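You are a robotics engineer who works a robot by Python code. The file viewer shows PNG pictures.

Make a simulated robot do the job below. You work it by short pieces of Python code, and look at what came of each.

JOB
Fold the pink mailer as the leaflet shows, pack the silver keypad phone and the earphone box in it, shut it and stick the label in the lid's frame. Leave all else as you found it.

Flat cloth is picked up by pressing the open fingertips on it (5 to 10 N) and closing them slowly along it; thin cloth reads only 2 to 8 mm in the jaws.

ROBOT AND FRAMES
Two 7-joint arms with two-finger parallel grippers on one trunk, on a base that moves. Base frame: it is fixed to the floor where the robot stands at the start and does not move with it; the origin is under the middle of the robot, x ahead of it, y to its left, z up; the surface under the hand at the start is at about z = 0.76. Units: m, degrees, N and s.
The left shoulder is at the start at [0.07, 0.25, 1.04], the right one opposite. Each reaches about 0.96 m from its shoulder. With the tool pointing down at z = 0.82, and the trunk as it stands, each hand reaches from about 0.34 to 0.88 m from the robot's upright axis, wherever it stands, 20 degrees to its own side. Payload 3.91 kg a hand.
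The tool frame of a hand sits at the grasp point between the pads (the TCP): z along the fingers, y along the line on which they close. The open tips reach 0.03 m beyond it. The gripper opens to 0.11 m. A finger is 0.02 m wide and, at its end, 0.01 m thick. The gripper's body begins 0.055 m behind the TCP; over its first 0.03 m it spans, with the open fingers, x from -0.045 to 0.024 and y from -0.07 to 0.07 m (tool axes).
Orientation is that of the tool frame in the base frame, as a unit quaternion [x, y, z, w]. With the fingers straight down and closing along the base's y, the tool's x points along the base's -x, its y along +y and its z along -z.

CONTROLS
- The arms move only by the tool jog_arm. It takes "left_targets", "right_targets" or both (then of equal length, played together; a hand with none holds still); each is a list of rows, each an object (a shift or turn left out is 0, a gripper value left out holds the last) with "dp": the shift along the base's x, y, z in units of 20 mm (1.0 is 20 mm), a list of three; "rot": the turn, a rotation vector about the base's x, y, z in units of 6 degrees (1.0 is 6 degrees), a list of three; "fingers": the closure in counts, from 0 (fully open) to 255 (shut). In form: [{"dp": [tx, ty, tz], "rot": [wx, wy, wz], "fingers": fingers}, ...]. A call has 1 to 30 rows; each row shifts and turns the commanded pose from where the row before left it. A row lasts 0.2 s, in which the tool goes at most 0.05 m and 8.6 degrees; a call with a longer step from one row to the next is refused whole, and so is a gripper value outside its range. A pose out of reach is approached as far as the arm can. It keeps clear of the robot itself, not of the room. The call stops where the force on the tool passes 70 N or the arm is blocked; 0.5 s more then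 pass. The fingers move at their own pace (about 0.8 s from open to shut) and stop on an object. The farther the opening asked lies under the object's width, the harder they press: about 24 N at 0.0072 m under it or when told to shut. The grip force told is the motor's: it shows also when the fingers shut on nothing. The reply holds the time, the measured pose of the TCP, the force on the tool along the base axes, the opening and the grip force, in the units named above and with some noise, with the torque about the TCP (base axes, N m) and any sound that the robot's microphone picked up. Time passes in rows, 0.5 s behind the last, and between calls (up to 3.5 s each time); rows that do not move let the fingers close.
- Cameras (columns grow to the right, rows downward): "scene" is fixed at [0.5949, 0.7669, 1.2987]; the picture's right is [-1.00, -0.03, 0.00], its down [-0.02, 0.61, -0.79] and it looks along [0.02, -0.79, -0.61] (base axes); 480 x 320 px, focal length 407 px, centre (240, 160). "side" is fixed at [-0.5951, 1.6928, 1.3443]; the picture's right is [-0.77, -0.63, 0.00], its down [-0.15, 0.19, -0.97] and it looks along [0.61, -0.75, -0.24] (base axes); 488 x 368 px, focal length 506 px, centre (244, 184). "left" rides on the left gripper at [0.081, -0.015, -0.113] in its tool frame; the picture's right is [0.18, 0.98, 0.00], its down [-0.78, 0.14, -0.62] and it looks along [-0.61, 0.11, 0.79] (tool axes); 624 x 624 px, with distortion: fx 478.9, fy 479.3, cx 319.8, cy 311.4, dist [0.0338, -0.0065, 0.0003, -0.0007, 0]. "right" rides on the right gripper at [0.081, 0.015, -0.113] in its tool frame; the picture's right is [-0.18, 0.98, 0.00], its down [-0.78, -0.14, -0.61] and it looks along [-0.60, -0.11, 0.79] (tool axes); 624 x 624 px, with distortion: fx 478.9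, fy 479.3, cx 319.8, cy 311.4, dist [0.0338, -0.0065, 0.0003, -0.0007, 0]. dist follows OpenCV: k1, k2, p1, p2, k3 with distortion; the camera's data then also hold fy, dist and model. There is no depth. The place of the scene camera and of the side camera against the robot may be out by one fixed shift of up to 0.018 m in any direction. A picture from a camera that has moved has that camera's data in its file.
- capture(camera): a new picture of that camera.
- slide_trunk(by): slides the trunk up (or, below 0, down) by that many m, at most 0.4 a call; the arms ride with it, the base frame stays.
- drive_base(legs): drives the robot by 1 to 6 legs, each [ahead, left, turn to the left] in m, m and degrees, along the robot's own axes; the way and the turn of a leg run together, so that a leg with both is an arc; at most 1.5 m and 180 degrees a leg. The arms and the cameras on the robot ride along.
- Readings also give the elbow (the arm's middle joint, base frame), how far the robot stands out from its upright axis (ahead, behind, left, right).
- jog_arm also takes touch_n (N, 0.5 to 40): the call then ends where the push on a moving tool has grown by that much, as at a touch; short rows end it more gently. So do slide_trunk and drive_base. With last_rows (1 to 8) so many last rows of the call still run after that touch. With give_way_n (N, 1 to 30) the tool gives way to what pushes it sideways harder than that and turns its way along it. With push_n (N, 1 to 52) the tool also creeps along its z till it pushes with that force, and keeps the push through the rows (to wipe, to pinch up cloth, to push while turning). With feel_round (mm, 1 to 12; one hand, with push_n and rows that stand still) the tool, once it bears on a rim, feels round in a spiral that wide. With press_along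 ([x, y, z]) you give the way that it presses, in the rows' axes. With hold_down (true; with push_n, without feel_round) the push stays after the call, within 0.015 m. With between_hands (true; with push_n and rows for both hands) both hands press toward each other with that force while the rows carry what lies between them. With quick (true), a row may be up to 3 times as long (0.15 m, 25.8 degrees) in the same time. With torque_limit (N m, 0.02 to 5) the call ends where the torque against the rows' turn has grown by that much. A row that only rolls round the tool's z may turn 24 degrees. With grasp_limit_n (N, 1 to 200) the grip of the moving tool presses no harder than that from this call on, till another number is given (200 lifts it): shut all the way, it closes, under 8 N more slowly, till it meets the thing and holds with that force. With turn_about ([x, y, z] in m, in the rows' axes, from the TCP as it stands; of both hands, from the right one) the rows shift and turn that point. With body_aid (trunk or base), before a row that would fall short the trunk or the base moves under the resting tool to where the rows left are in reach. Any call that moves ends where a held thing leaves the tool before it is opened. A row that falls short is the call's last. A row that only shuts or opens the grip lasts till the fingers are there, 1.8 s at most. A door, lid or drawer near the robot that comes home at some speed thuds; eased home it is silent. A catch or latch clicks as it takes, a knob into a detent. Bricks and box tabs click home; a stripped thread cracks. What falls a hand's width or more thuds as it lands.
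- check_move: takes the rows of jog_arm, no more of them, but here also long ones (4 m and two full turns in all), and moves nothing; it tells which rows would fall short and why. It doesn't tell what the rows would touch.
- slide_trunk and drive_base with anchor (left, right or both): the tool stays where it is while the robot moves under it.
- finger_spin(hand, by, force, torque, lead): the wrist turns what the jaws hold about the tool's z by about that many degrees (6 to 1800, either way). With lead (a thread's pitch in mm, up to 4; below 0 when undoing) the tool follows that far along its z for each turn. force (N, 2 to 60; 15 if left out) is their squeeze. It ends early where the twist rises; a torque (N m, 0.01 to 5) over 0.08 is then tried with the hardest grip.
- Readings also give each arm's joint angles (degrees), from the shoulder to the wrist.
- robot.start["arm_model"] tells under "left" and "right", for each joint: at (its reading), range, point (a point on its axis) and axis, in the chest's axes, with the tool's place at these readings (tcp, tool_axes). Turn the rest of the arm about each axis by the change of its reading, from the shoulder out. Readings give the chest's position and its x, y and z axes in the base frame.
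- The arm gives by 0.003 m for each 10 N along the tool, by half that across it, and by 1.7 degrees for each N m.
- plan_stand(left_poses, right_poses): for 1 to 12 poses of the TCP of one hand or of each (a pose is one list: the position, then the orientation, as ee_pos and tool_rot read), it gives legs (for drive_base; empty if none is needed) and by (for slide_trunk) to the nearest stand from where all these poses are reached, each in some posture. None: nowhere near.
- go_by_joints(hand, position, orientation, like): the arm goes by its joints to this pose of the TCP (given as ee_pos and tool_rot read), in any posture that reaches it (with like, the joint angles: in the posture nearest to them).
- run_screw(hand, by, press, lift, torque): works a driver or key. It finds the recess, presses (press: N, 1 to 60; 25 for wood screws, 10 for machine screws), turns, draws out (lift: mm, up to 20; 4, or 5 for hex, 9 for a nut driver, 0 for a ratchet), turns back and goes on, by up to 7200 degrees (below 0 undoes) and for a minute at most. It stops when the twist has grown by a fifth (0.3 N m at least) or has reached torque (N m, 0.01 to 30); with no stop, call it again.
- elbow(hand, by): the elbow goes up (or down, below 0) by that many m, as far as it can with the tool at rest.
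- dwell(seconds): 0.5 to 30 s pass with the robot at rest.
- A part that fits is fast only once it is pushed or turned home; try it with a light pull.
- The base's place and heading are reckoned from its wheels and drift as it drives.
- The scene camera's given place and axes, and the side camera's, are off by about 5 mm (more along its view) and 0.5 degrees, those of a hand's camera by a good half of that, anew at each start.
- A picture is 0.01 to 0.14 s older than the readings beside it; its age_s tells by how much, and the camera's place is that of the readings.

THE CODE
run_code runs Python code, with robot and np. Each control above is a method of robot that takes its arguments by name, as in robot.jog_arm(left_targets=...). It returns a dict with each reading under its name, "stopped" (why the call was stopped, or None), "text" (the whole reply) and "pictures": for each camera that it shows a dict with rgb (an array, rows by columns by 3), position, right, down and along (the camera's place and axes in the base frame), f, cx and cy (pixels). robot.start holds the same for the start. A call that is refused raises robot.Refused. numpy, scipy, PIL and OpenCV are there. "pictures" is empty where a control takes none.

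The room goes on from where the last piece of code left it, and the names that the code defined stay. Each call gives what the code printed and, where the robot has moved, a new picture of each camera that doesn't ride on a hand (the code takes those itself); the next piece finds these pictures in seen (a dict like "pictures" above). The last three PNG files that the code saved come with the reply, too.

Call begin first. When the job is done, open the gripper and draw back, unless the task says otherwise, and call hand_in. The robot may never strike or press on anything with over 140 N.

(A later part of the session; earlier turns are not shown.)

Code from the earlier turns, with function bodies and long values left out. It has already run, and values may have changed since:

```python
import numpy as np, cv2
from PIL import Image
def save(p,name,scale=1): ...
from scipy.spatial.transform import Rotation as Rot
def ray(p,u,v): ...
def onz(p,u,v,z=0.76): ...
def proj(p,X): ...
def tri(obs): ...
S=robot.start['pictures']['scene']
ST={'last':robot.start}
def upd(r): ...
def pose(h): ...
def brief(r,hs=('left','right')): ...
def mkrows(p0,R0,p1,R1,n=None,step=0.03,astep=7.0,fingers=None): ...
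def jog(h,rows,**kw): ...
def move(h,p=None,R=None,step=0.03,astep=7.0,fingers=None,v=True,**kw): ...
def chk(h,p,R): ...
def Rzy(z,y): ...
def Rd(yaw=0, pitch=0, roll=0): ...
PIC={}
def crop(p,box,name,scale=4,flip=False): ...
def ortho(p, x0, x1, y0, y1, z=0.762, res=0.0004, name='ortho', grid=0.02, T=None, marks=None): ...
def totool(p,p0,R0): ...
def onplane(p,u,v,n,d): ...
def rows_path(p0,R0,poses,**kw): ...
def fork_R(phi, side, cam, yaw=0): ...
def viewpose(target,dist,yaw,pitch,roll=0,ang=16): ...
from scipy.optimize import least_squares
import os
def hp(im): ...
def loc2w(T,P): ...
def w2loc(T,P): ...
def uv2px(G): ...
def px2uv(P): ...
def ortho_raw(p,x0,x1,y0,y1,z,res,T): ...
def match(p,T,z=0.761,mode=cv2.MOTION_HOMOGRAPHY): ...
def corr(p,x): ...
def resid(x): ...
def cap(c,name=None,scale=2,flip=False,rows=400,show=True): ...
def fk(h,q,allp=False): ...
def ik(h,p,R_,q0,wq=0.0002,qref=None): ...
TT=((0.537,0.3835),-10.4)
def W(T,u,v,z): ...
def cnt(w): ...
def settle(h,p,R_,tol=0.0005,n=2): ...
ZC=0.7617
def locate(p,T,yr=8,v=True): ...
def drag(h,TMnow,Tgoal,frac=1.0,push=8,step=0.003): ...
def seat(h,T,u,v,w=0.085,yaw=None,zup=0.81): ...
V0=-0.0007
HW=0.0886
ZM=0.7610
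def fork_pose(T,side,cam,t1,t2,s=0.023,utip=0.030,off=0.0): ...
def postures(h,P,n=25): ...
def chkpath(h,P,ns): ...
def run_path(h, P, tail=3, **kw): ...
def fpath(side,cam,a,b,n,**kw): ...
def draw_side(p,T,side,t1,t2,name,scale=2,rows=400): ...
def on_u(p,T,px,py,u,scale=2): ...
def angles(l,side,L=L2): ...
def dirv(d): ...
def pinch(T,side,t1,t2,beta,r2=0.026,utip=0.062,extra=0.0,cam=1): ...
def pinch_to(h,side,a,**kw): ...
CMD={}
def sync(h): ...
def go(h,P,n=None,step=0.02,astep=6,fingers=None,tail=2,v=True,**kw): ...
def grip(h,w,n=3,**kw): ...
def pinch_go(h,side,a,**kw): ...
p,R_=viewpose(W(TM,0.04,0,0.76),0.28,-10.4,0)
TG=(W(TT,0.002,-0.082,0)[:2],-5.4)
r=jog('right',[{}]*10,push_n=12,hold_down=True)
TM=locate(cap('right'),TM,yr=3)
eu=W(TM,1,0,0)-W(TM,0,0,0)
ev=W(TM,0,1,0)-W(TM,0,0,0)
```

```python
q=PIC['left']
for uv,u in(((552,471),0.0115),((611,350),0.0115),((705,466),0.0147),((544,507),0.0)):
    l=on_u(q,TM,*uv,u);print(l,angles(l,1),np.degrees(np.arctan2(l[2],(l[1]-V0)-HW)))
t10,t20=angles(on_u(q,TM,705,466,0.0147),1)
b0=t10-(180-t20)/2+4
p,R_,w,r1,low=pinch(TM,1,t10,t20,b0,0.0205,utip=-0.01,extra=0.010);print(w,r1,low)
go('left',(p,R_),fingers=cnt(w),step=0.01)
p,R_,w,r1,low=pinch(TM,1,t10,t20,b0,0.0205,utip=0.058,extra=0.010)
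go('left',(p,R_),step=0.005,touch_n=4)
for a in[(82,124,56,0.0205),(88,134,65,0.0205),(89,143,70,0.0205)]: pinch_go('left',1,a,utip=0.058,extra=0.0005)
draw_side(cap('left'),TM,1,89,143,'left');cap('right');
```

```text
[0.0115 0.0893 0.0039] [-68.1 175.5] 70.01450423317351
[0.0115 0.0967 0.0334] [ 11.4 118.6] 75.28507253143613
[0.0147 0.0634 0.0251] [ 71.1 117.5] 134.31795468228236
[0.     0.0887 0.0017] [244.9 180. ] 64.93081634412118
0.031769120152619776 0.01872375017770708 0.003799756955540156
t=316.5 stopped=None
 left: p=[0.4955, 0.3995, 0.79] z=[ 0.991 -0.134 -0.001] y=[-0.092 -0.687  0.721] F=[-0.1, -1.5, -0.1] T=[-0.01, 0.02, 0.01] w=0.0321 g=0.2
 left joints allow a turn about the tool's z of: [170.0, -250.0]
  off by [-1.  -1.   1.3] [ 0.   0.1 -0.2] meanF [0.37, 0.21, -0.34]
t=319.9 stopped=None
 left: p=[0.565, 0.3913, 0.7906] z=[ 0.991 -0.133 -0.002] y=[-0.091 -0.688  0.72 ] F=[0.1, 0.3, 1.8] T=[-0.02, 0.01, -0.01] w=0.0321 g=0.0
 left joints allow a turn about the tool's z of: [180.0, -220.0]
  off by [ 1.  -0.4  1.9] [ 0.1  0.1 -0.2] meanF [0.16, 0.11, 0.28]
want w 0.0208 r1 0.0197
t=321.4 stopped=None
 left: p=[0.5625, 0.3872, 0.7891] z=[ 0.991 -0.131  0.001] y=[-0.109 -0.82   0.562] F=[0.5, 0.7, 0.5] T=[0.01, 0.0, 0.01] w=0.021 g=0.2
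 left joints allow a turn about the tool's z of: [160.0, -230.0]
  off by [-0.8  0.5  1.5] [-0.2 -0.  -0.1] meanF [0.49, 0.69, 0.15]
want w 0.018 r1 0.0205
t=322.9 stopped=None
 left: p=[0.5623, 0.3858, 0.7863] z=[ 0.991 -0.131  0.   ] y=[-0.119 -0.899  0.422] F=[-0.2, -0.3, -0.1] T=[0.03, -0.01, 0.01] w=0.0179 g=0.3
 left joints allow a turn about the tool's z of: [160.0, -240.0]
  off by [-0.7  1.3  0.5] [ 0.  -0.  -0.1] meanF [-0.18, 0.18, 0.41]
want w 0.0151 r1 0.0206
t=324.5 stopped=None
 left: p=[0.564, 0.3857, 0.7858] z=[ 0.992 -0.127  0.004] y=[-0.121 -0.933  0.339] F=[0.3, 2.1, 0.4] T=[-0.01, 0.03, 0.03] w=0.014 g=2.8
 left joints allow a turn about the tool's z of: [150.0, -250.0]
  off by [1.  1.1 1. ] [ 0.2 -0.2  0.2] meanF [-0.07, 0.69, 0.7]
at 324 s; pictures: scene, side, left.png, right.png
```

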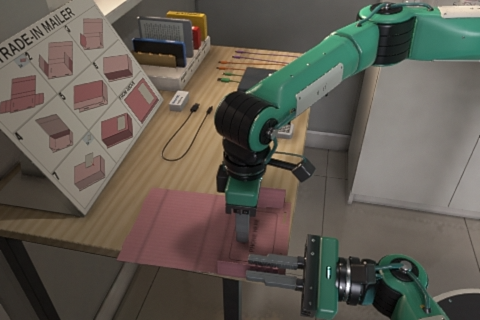

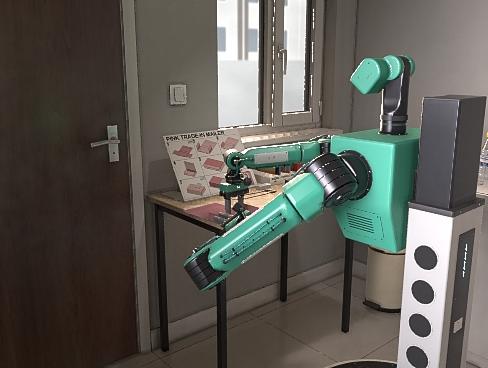

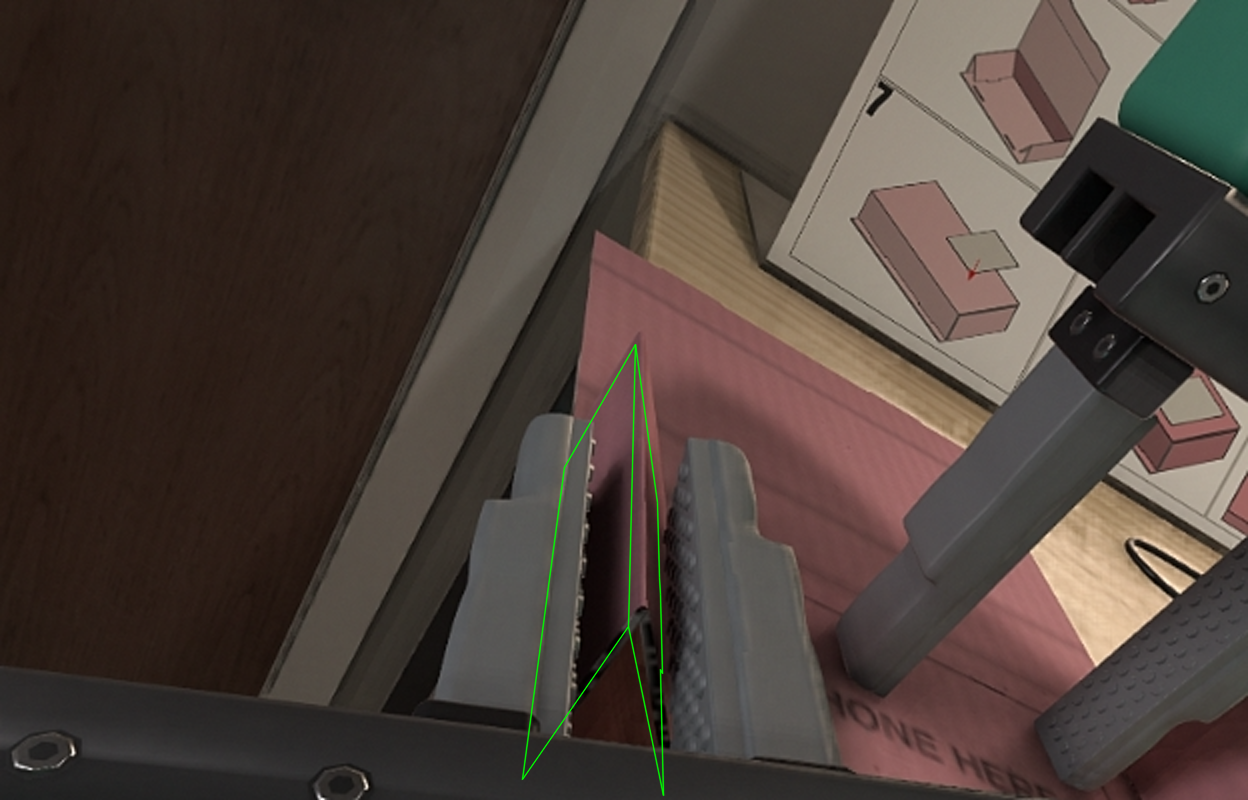

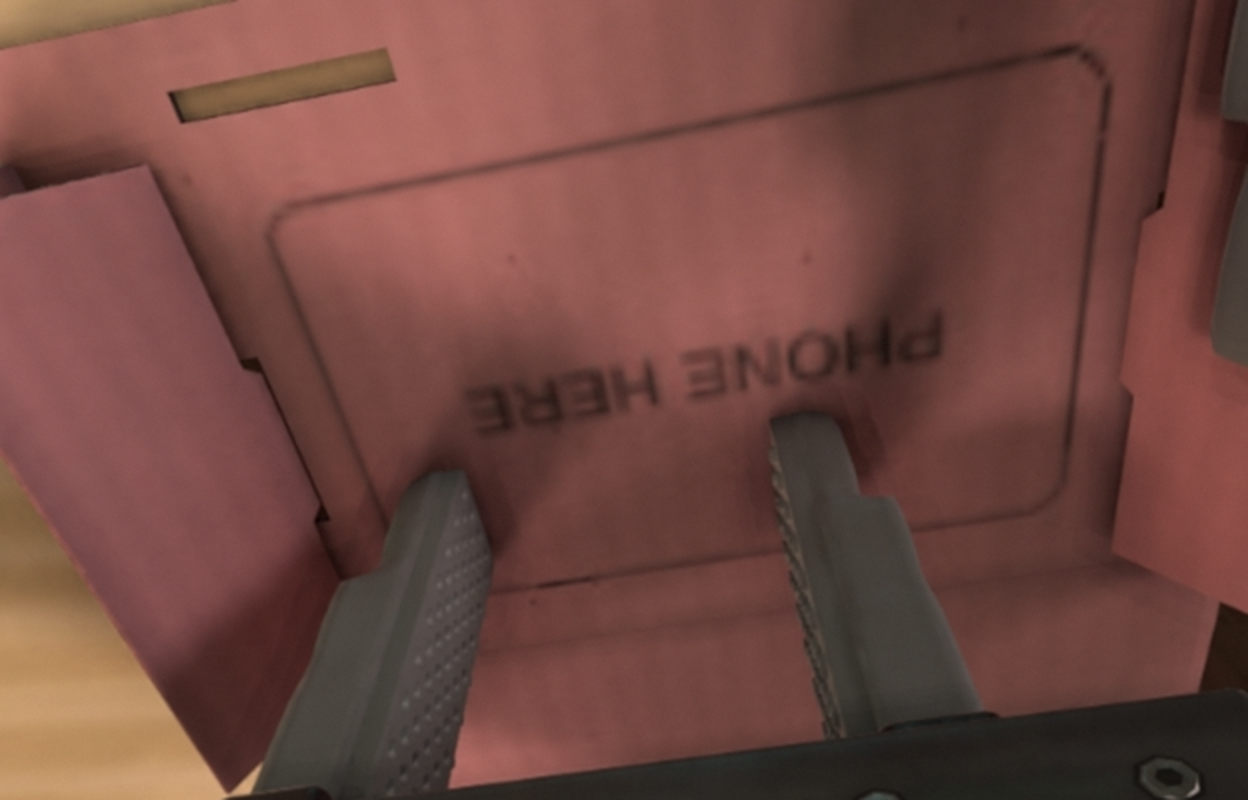

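```python
r=pinch_go('left',1,(88.5,152,74,0.020),utip=0.058)
draw_side(cap('left'),TM,1,90,150,'left');cap('right');
```

```text
want w 0.0113 r1 0.0201
t=325.9 stopped=None
 left: p=[0.564, 0.3861, 0.7862] z=[ 0.992 -0.128  0.001] y=[-0.123 -0.953  0.278] F=[0.9, -2.4, -0.2] T=[-0.03, -0.03, 0.01] w=0.0121 g=4.8
 left joints allow a turn about the tool's z of: [150.0, -250.0] | heard: click
  off by [0.9 0.7 1.6] [-0.1 -0.   0.1] meanF [0.99, -1.89, -0.33]
at 326 s; pictures: scene, side, left.png, right.png
```

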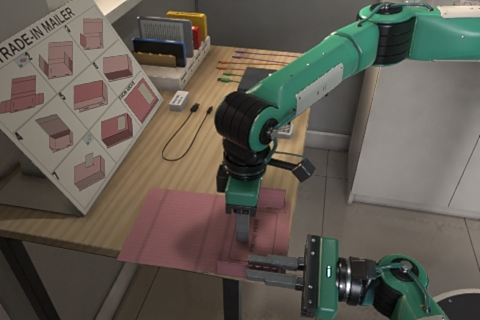

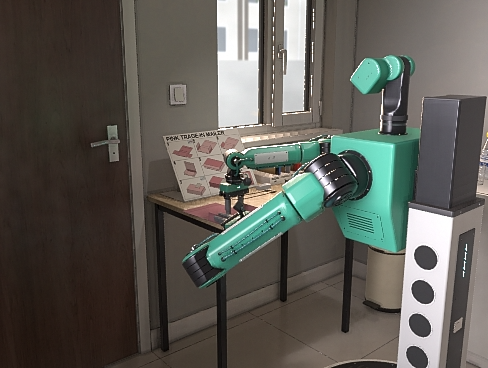

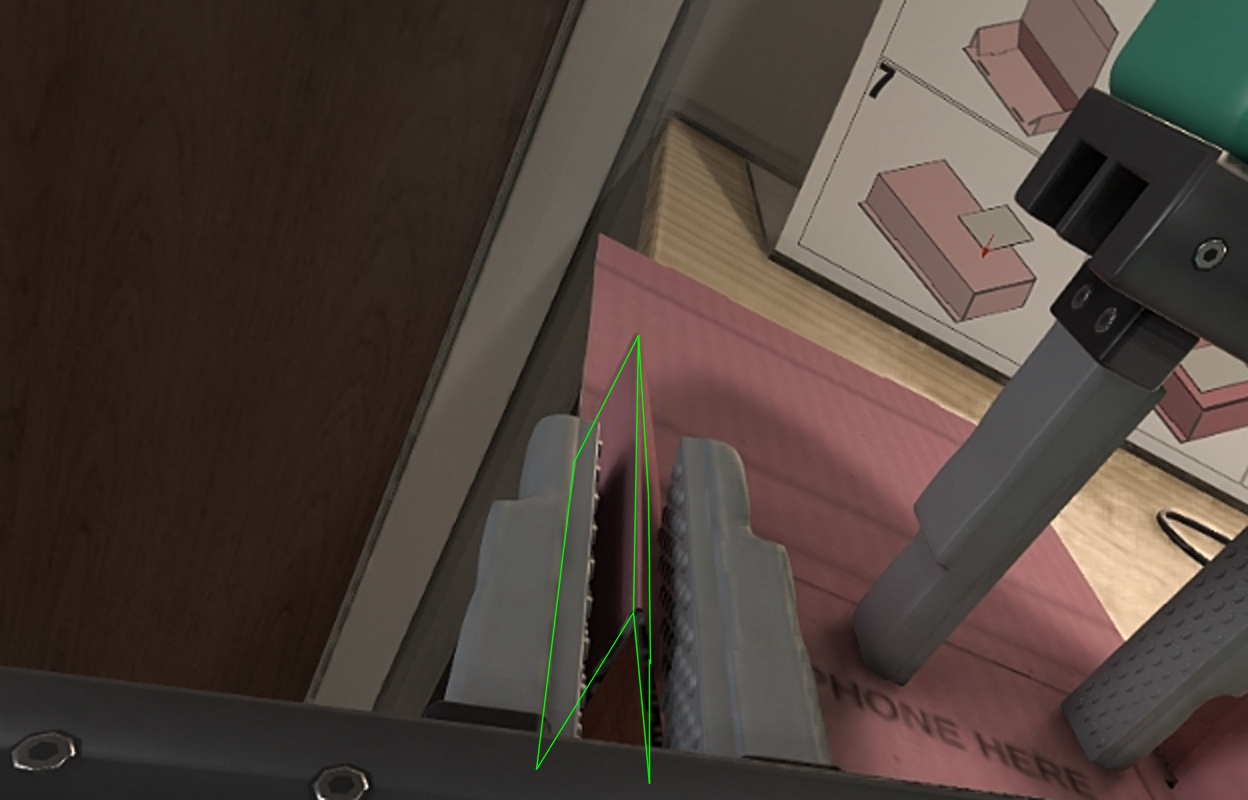

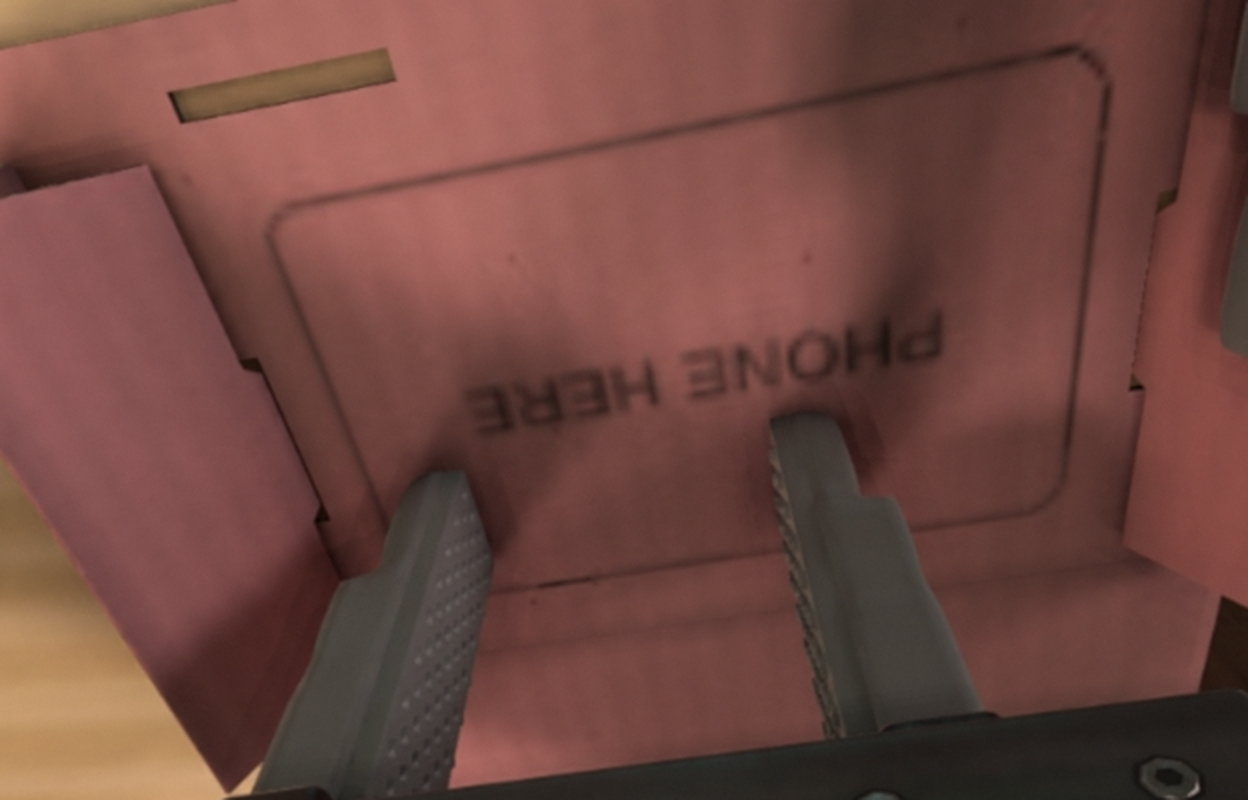

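```python
grip('left',0.03)
go('left',(CMD['left'][0]+[0,0,0.01]-eu*0.01,None),step=0.005,v=False)
go('left',(W(TM,-0.06,0.085,0.80),fork_R(85,1,1,TM[1])),fingers=cnt(0.07),step=0.015,tail=4,v=False)
draw_side(cap('left'),TM,1,90,150,'left')
go('left',(W(TT,-0.04,0.16,0.88),None),step=0.03,v=False)
sync('right')
go('right',(CMD['right'][0]+[0,0,0.012],None),step=0.003,v=False)
go('right',(W(TT,-0.04,-0.12,0.94),Rd(-10.4)),fingers=0,v=False)
r=upd(robot.drive_base(legs=[[0.12,0,0]]));print(r['text'])
sync('right');sync('left')
p,R_=viewpose(W(TM,0.04,0,0.76),0.28,-10.4,0)
go('right',(p,R_),fingers=0,tail=5)
TMo=TM;TM=locate(cap('right'),TM);print(TMo)
ortho(PIC['right'],-0.03,0.16,-0.13,0.13,z=ZC,res=0.00025,T=TM,grid=0.01);
```

```text
t=327.1 stopped=None
 left: p=[0.5624, 0.3857, 0.7852] z=[ 0.992 -0.13  -0.   ] y=[-0.125 -0.952  0.279] F=[-0.4, 1.0, 0.6] T=[0.05, -0.01, 0.0] w=0.0301 g=0.1
 left joints allow a turn about the tool's z of: [150.0, -250.0]
t: 338.2
left_ee_pos: [0.6451, 0.5253, 0.8778]
left_tool_rot: [0.708, -0.016, 0.701, 0.078]
left_contact_force: [-0.5, 0.1, -0.7]
left_torque: [-0.02, -0.04, -0.02]
left_width: 0.07
left_gripper_force: 0.0
left_joint angles: [43.4, 69.5, -69.0, 133.5, -30.1, -64.3, -78.1]
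left_elbow: [0.3202, 0.8941, 0.9296]
right_ee_pos: [0.5963, 0.2523, 0.9323]
right_tool_rot: [0.091, 0.996, -0.001, -0.003]
right_contact_force: [0.1, -0.7, 0.2]
right_torque: [0.0, 0.03, 0.01]
right_width: 0.1097
right_gripper_force: 0.0
right_joint angles: [95.5, 13.9, -84.2, 91.7, -84.4, 96.9, -100.4]
right_elbow: [0.4433, -0.0851, 1.0776]
trunk travel left (down, up): [-0.475, 0.465]
robot x, y, heading: [0.0415, 0.3128, -9.1]
stands out: [0.605, 0.29, 0.695, 0.391]
chest position: [0.0464, 0.3144, 1.0402]
chest axes: [[0.9868, -0.1616, -0.0042], [0.1616, 0.9869, -0.0014], [0.0043, 0.0007, 1.0]]
t=341.7 stopped=None
 right: p=[0.5436, 0.3029, 0.9084] z=[-0.004 -0.002 -1.   ] y=[ 0.181  0.983 -0.002] F=[-0.5, 0.3, -0.6] T=[-0.02, -0.03, 0.01] w=0.1097 g=0.1
 right joints allow a turn about the tool's z of: [260.0, -80.0]
  off by [-1.2  1.2 -0. ] [-0.1  0.2 -0. ] meanF [-0.23, -0.08, -0.33]
mailer [0.5235 0.3033] -7.23 table frame [ 0.0012 -0.0814] score 0.77 0.78
(array([0.5242, 0.3034]), -7.463636010416177)
at 342 s; pictures: scene, side, left.png, right.png, ortho.png
```

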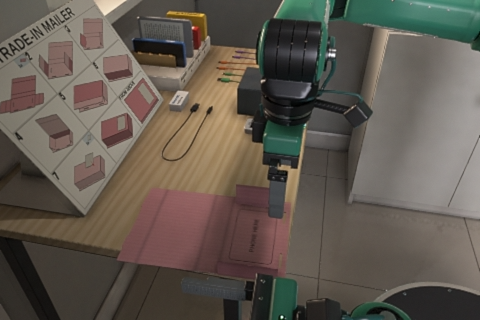

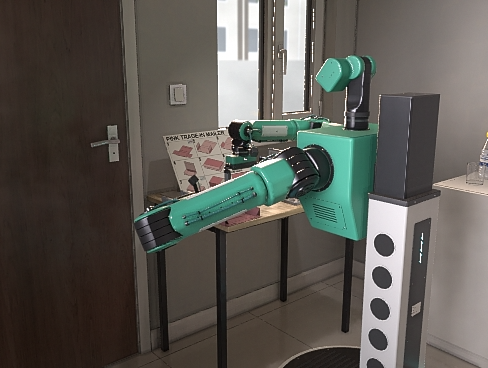

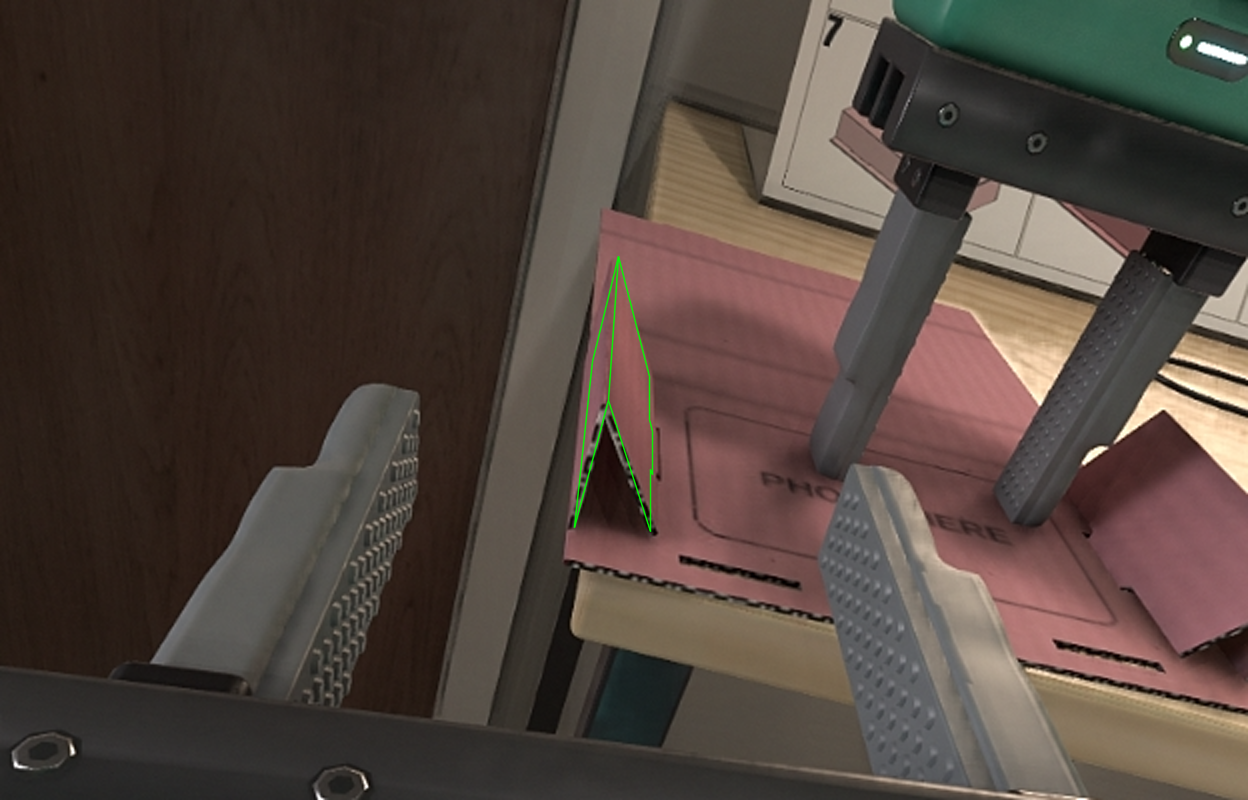

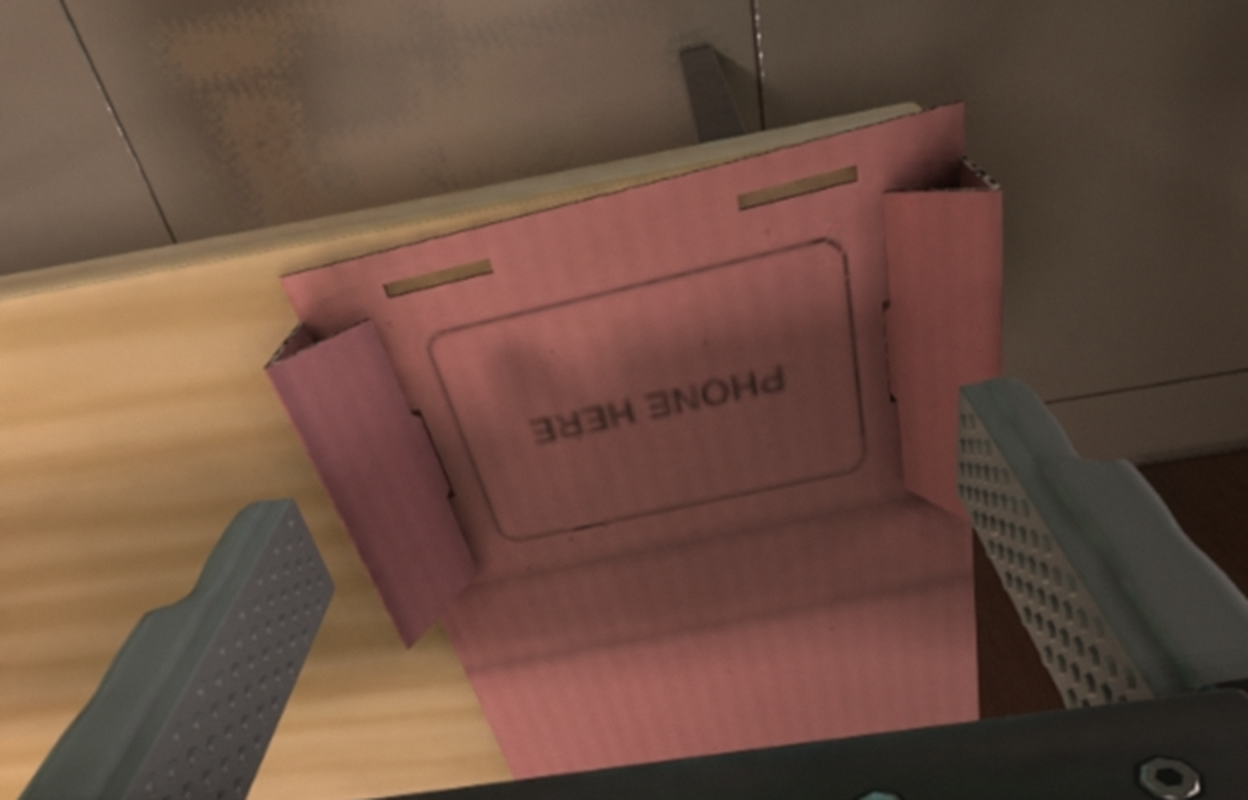

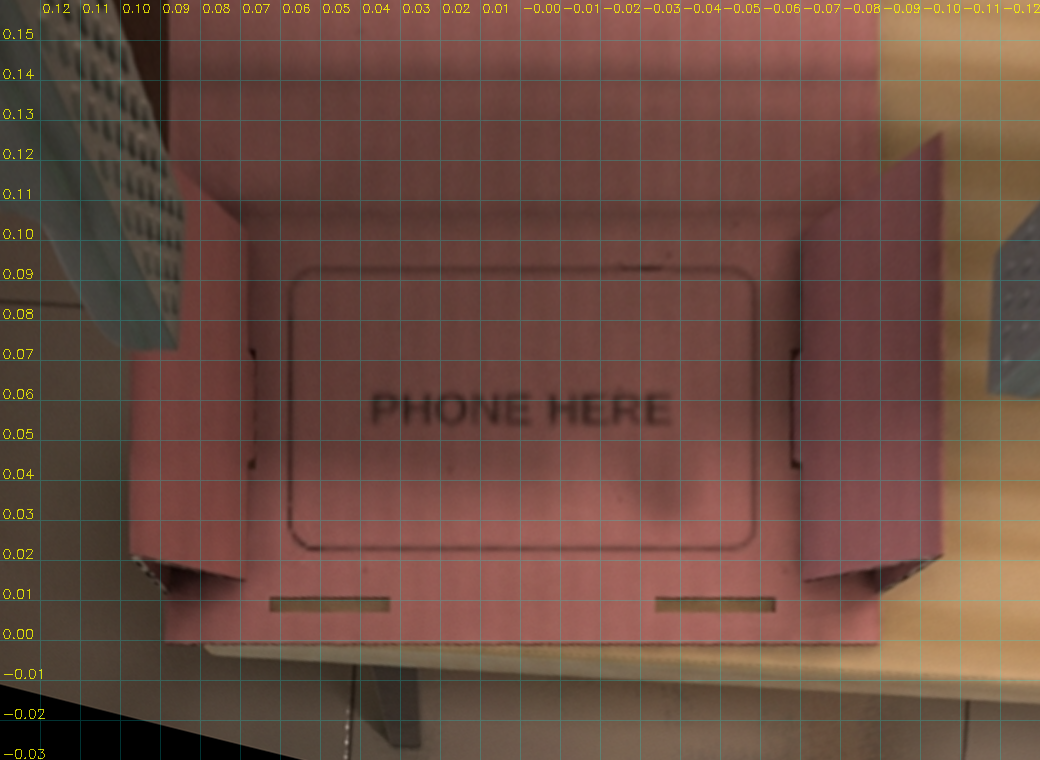

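```python
U3=0.1065;B3=0.034;LD=0.097;FF=0.033
def lid_R(T,psi,cam):
    d=np.array([np.cos(np.radians(psi)),0,np.sin(np.radians(psi))])*cam;z=np.array([0,-1.,0])
    return Rot.from_euler('z',T[1],degrees=True)*Rzy(z,np.cross(z,d))
def lid_pts(t3,t4,t5):
    a=np.array([U3,0]);b=a+B3*dirv(t3);c=b+LD*dirv(t3+t4);return a,b,c,c+FF*dirv(t3+t4+t5)
def lid_pose(T,cam,t3,t4,t5,s=0.021,vtip=0.072):
    c=lid_pts(t3,t4,t5)[2]+s*dirv(t3+t4+t5)
    return W(T,c[0],vtip+0.03,ZM+c[1]),lid_R(T,t3+t4+t5,cam)
for cam in(1,-1):
    P=[(W(TM,0.2,0.2,0.85),lid_R(TM,60 if cam==1 else 20,cam)),lid_pose(TM,cam,0,0,0,vtip=0.11)]+[lid_pose(TM,cam,*a) for a in[(0,0,0),(45,0,0),(90,0,0),(50,25,50),(45,25,115),(60,70,90)]]
    chkpath('left',P,[6,3,1,3,3,3,4,4])
```

```text
27 every row is in reach
27 left hand would fall short: row 21, 22, 23, 24, 25, 26, 27 (row 21: joint 5, 7 at its end (1 is at the shoulder); short by 0.005 m and 10.0 degrees; another posture of the arm reaches the last pose; with body_aid the robot looks for a place from which the rows are in reach)
at 342 s; pictures: scene, side
```

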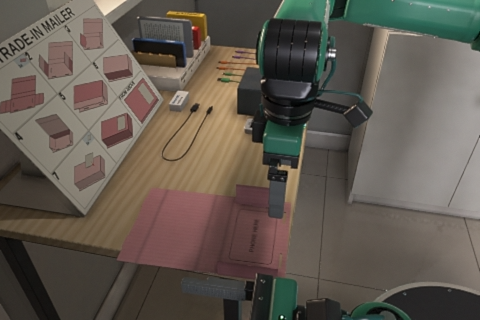

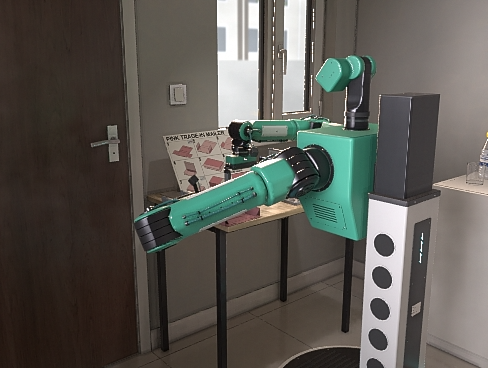

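```python
seat('right',TM,0.040,0.0,w=0.07)
r=jog('right',[{}]*10,push_n=12,hold_down=True);brief(r,['right'])
go('left',(W(TM,0.2,0.2,0.85),lid_R(TM,60,1)),fingers=cnt(0.018),v=False)
go('left',lid_pose(TM,1,0,0,0,vtip=0.115),tail=5)
r=ST['last'];print(r['left_joint angles'],r['left_elbow'])
def draw_lid(p,T,t3,t4,t5,name,scale=2,rows=400):
    im=cv2.resize(np.ascontiguousarray(p['rgb'][:rows]),None,fx=scale,fy=scale,interpolation=cv2.INTER_CUBIC)
    pts=lid_pts(t3,t4,t5)
    def ln(Q): 
        Q=np.array([Q[i]+(Q[i+1]-Q[i])*k/8 for i in range(len(Q)-1) for k in range(9)])
        ok=((Q-p['position'])@p['along'])>0.03
        if ok.sum()>1: cv2.polylines(im,[((proj(p,Q[ok])+0.5)*scale).astype(np.int32)],False,(0,255,0),1,cv2.LINE_AA)
    for v in(0.088,-0.0893): ln([W(T,a[0],v,ZM+a[1]) for a in pts])
    for a in pts: ln([W(T,a[0],v,ZM+a[1]) for v in(0.088,-0.0893)])
    Image.fromarray(im).save(name+'.png')
draw_lid(cap('left'),TM,0,0,0,'left')
```

```text
t=347.8 stopped=stopped in row 10 (right hand): the force on the tool changed by as much as was asked; the commanded pose now lies on the row's line, as far along as the tool got
 right: p=[0.5636, 0.2976, 0.794] z=[-0.006 -0.008 -1.   ] y=[ 0.122  0.993 -0.008] F=[-0.5, 0.6, 1.0] T=[0.02, -0.03, 0.01] w=0.0698 g=0.2
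 right joints allow a turn about the tool's z of: [270.0, -70.0] | stopped in row 10 (right hand): the force on the tool changed by as much as was asked; the commanded pose now lies on the row's line, as far along as the tool got
t=349.9 stopped=None
 right: p=[0.5635, 0.2977, 0.7935] z=[-0.004 -0.002 -1.   ] y=[ 0.124  0.992 -0.002] F=[-1.1, -1.5, 10.9] T=[0.19, 0.01, -0.05] w=0.069 g=0.0
 right joints allow a turn about the tool's z of: [280.0, -70.0]
t=357.7 stopped=None
 left: p=[0.7995, 0.4132, 0.7607] z=[-0.127 -0.992  0.   ] y=[0. 0. 1.] F=[-0.3, -0.5, 0.4] T=[0.02, -0.01, -0.01] w=0.0185 g=0.0
 left joints allow a turn about the tool's z of: [170.0, -200.0]
  off by [ 1.3 -1.4 -0.3] [ 0.   0.  -0.1] meanF [0.27, -0.19, -0.05]
[53.8, 30.9, -53.1, 45.5, -31.0, 80.6, -10.8] [0.468, 0.6933, 0.8413]
at 358 s; pictures: scene, side, left.png
```

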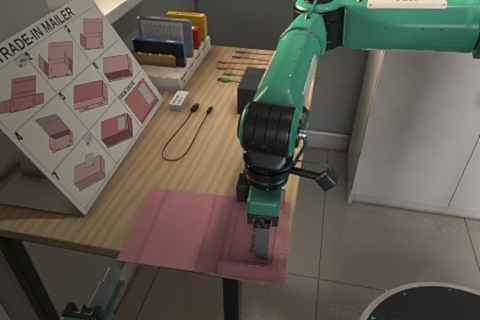

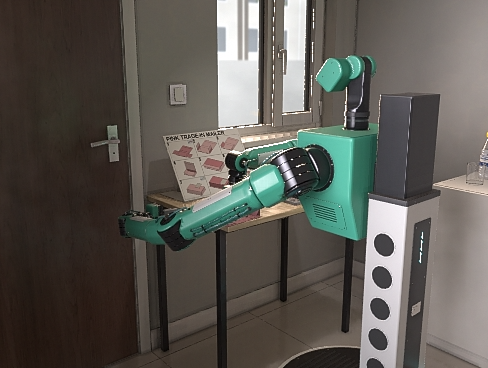

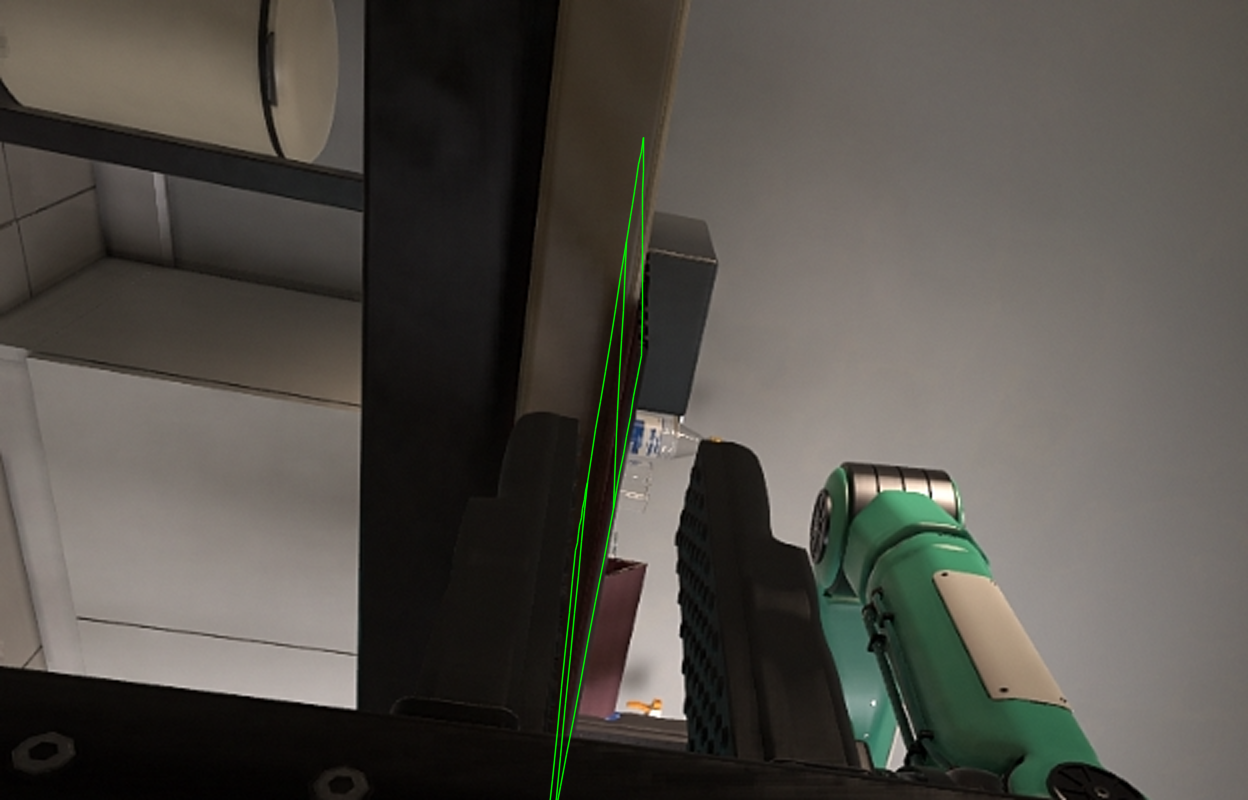

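```python
go('left',lid_pose(TM,1,0,0,0,vtip=0.073),step=0.004,touch_n=4)
grip('left',0.005)
def lpath(a,b,n,vt=(0.06,0.06),**kw):
    return [lid_pose(TM,1,*(np.array(a)+(np.array(b)-np.array(a))*k/n),vtip=vt[0]+(vt[1]-vt[0])*k/n,**kw) for k in range(1,n+1)]
go('left',lpath((0,0,0),(12,0,0),8,vt=(0.073,0.073)),n=1)
go('left',lpath((12,0,0),(45,0,0),18,vt=(0.073,0.060)),n=1,tail=4)
draw_lid(cap('left'),TM,45,0,0,'left')
```

```text
t=360.5 stopped=None
 left: p=[0.7924, 0.373, 0.7601] z=[-0.127 -0.992  0.   ] y=[0. 0. 1.] F=[-0.1, -0.9, 0.3] T=[0.01, -0.01, 0.02] w=0.0185 g=0.2
 left joints allow a turn about the tool's z of: [170.0, -200.0]
  off by [-0.5  0.1 -0.9] [ 0.   0.  -0.1] meanF [0.22, 0.01, -0.21]
t=361.7 stopped=None
 left: p=[0.7934, 0.3732, 0.7599] z=[-0.127 -0.992  0.   ] y=[0. 0. 1.] F=[0.4, 0.3, 0.5] T=[0.01, 0.01, 0.0] w=0.0048 g=0.1
 left joints allow a turn about the tool's z of: [170.0, -200.0]
t=363.8 stopped=None
 left: p=[0.7886, 0.3732, 0.7918] z=[-0.129 -0.992 -0.004] y=[-0.214  0.024  0.977] F=[-0.2, -0.3, -1.5] T=[0.02, -0.04, 0.01] w=0.0046 g=0.2
 left joints allow a turn about the tool's z of: [160.0, -210.0]
  off by [-1.  -0.1 -0.8] [ 0.2 -0.5 -0.2] meanF [-0.04, 0.21, -0.82]
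t=368.5 stopped=None
 left: p=[0.7467, 0.3655, 0.8679] z=[-0.127 -0.992 -0.003] y=[-0.7    0.087  0.709] F=[0.4, 3.0, -0.3] T=[0.03, 0.0, 0.0] w=0.0046 g=0.8
 left joints allow a turn about the tool's z of: [140.0, -260.0]
  off by [-0.4 -0.1 -0.6] [ 0.2  0.1 -0.1] meanF [0.83, 2.99, -1.21]
at 369 s; pictures: scene, side, left.png
```

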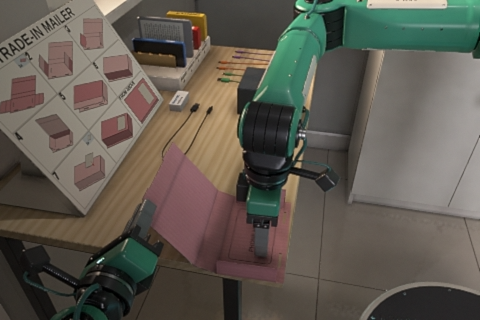

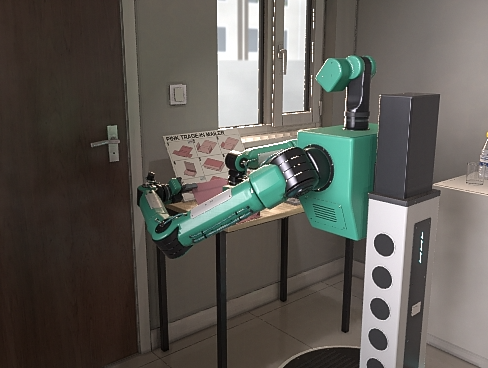

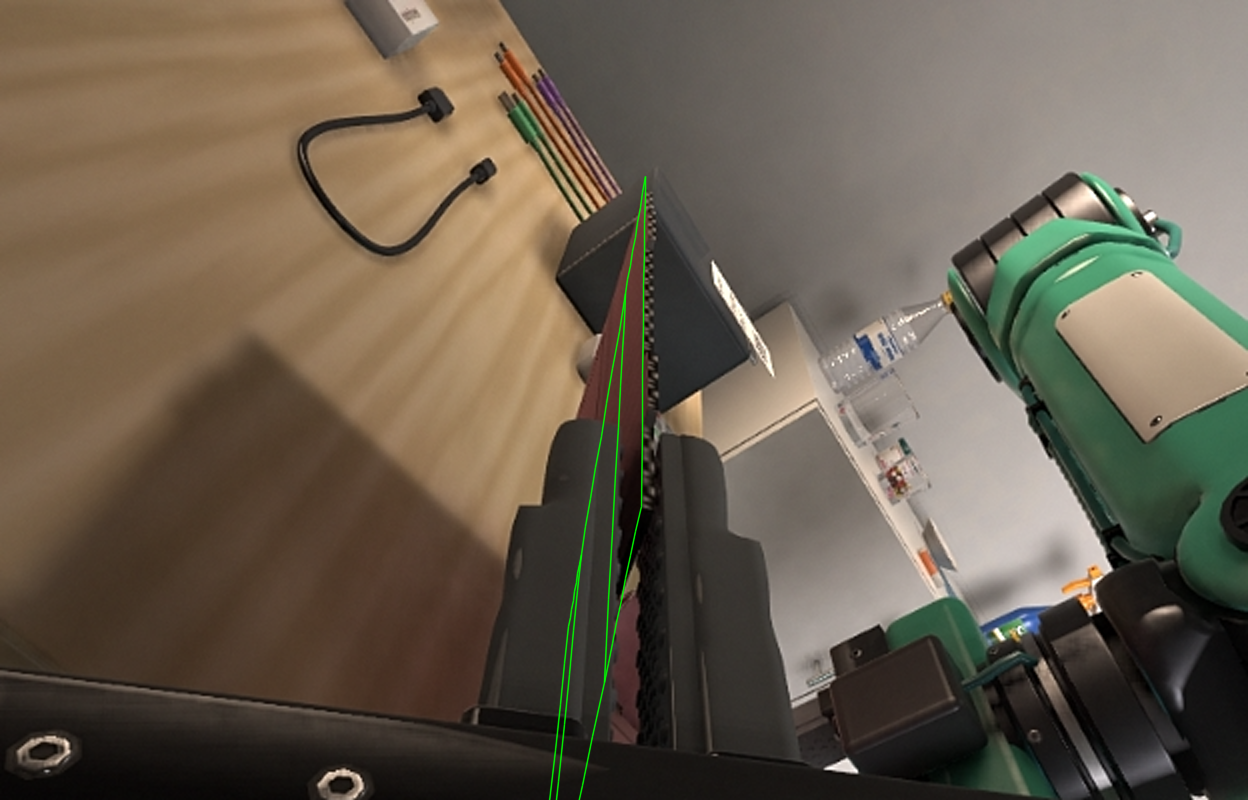

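```python
go('left',lid_pose(TM,1,45,0,0,vtip=0.062),n=2,tail=5)
TM2=locate(cap('right'),TM,yr=4)
crop(cap('scene',show=False),(120,120,320,300),'c',5)
```

```text
t=370.0 stopped=None
 left: p=[0.7465, 0.3658, 0.868] z=[-0.126 -0.992 -0.002] y=[-0.698  0.088  0.71 ] F=[0.7, -1.3, 0.1] T=[-0.05, -0.04, 0.04] w=0.0046 g=0.2
 left joints allow a turn about the tool's z of: [140.0, -260.0]
  off by [-0.8 -1.8 -0.5] [ 0.1  0.3 -0. ] meanF [0.55, -0.54, -0.44]
mailer [0.5249 0.3029] -7.93 table frame [ 0.0027 -0.0815] score 0.58 0.71
at 370 s; pictures: scene, side, right.png, c.png
```

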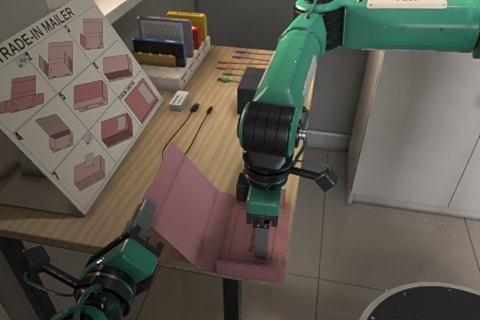

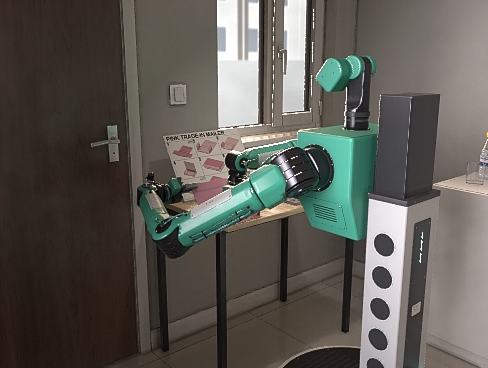

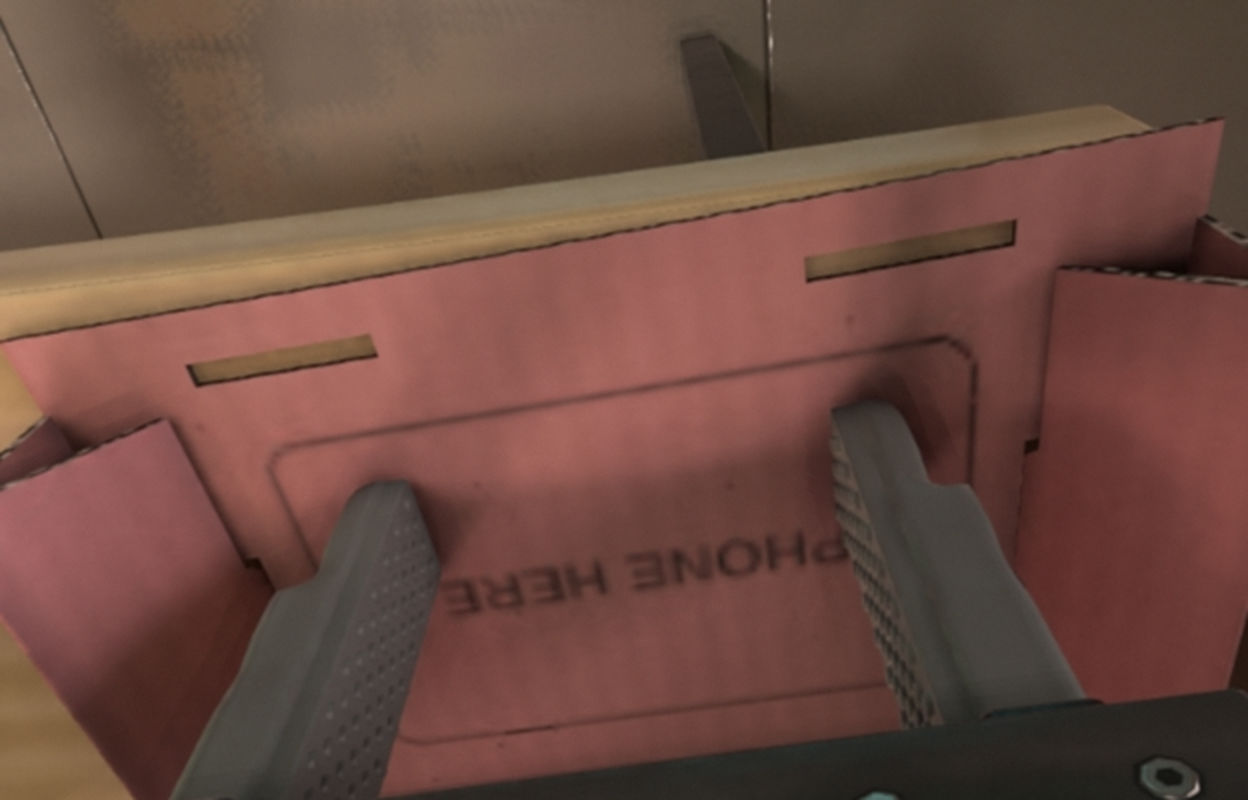

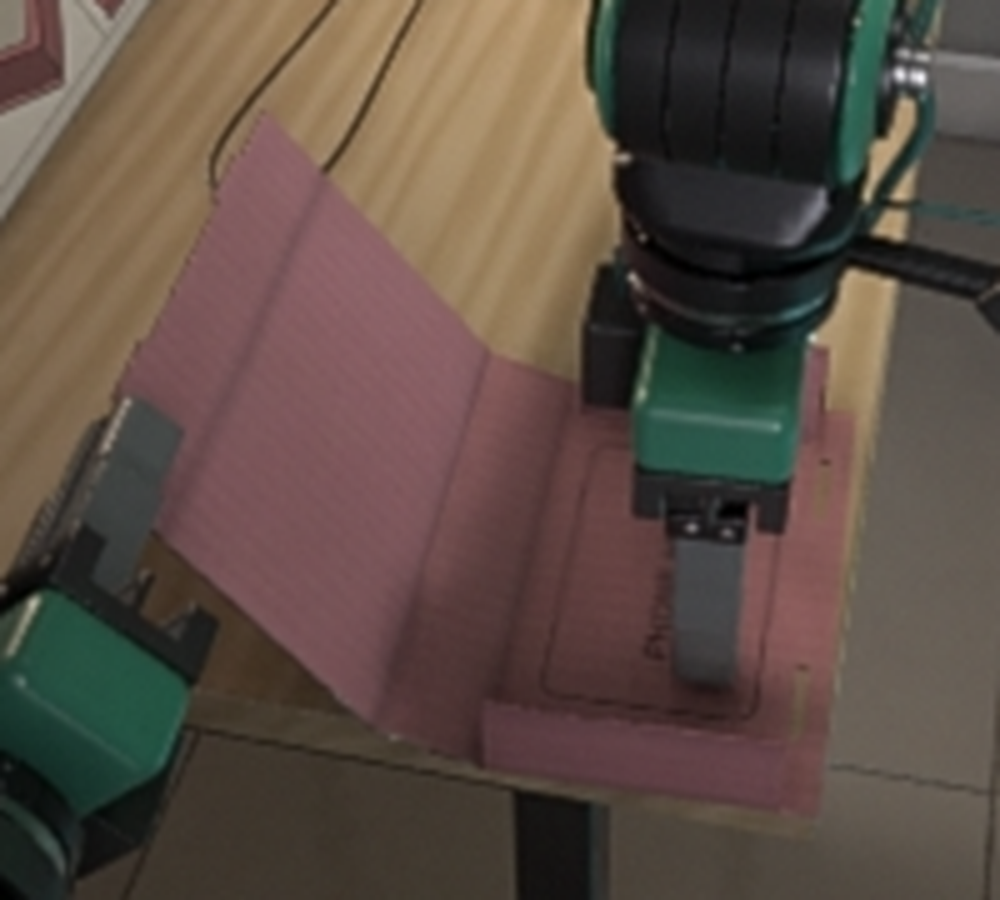

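```python
TM=TM2
Tf=((0.5683,0.2032),14.99)
pts=[((0,0.0882),(825,697)),((0,-0.0893),(751,509)),((0.101,-0.1567),(590,467)),((0.0147,-0.1567),(709,453)),((0.101,0.155),(680,822)),((0.0147,0.155),(836,797)),((0.2705,-0.0893),(345,570)),((0.2705,0.0882),(343,782))]
X=np.array([W(Tf,*a,0.7615) for a,b in pts]);U=np.array([b for a,b in pts])/3-1/3
f=lambda x:np.r_[(proj(corr(S,x),X)-U).ravel(),x[:3]/0.012*0.5,x[3:]/0.009*0.5]
sx=least_squares(f,np.zeros(6),x_scale=0.01);print(sx.x,np.round(f(sx.x)[:16],1))
CS=sx.x
def scene():
    return corr(robot.capture(camera='scene')['pictures']['scene'],CS)
def on_v(p,T,px,py,v):
    n=np.array([-np.sin(np.radians(T[1])),np.cos(np.radians(T[1])),0])
    X=onplane(p,px,py,n,n@W(T,0,v,0));l=w2loc(T,X)[0];return np.array([l[0],l[2]-ZM])
sc=corr(PIC['scene'],CS)
Q=[np.array([U3,0])]+[on_v(sc,TM,120+a/5-0.4,120+b/5-0.4,-0.0893) for a,b in((488,349),(324,175),(265,111))]
print(Q,[np.degrees(np.arctan2(*(Q[i+1]-Q[i])[::-1])) for i in range(3)],[np.linalg.norm(Q[i+1]-Q[i]) for i in range(3)])
def draw_scene(T,t,name='c',box=(120,100,340,300),scale=5):
    p=scene();draw_lid(p,T,*t,'/tmp/s',scale=scale,rows=320)
    Image.open('/tmp/s.png').crop([b*scale for b in box]).save(name+'.png');os.remove('/tmp/s.png');return p
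draw_scene(TM,(24,28,-7));
```

```text
[ 0.0019  0.0053  0.0019 -0.0012  0.0006 -0.0036] [ 0.4  0.1 -0.2 -0.5  0.1  0.9 -0.4  0.2 -0.7  0.9  0.2 -0.9  0.3 -1.
  0.2  0.4]
[array([0.1065, 0.    ]), array([0.1413, 0.0121]), array([0.1994, 0.0875]), array([0.2189, 0.1134])] [np.float64(19.119787990819948), np.float64(52.38268000871195), np.float64(53.137578556896734)] [np.float64(0.03683665987170952), np.float64(0.09521454778088993), np.float64(0.03241240778363669)]
at 370 s; pictures: c.png
```

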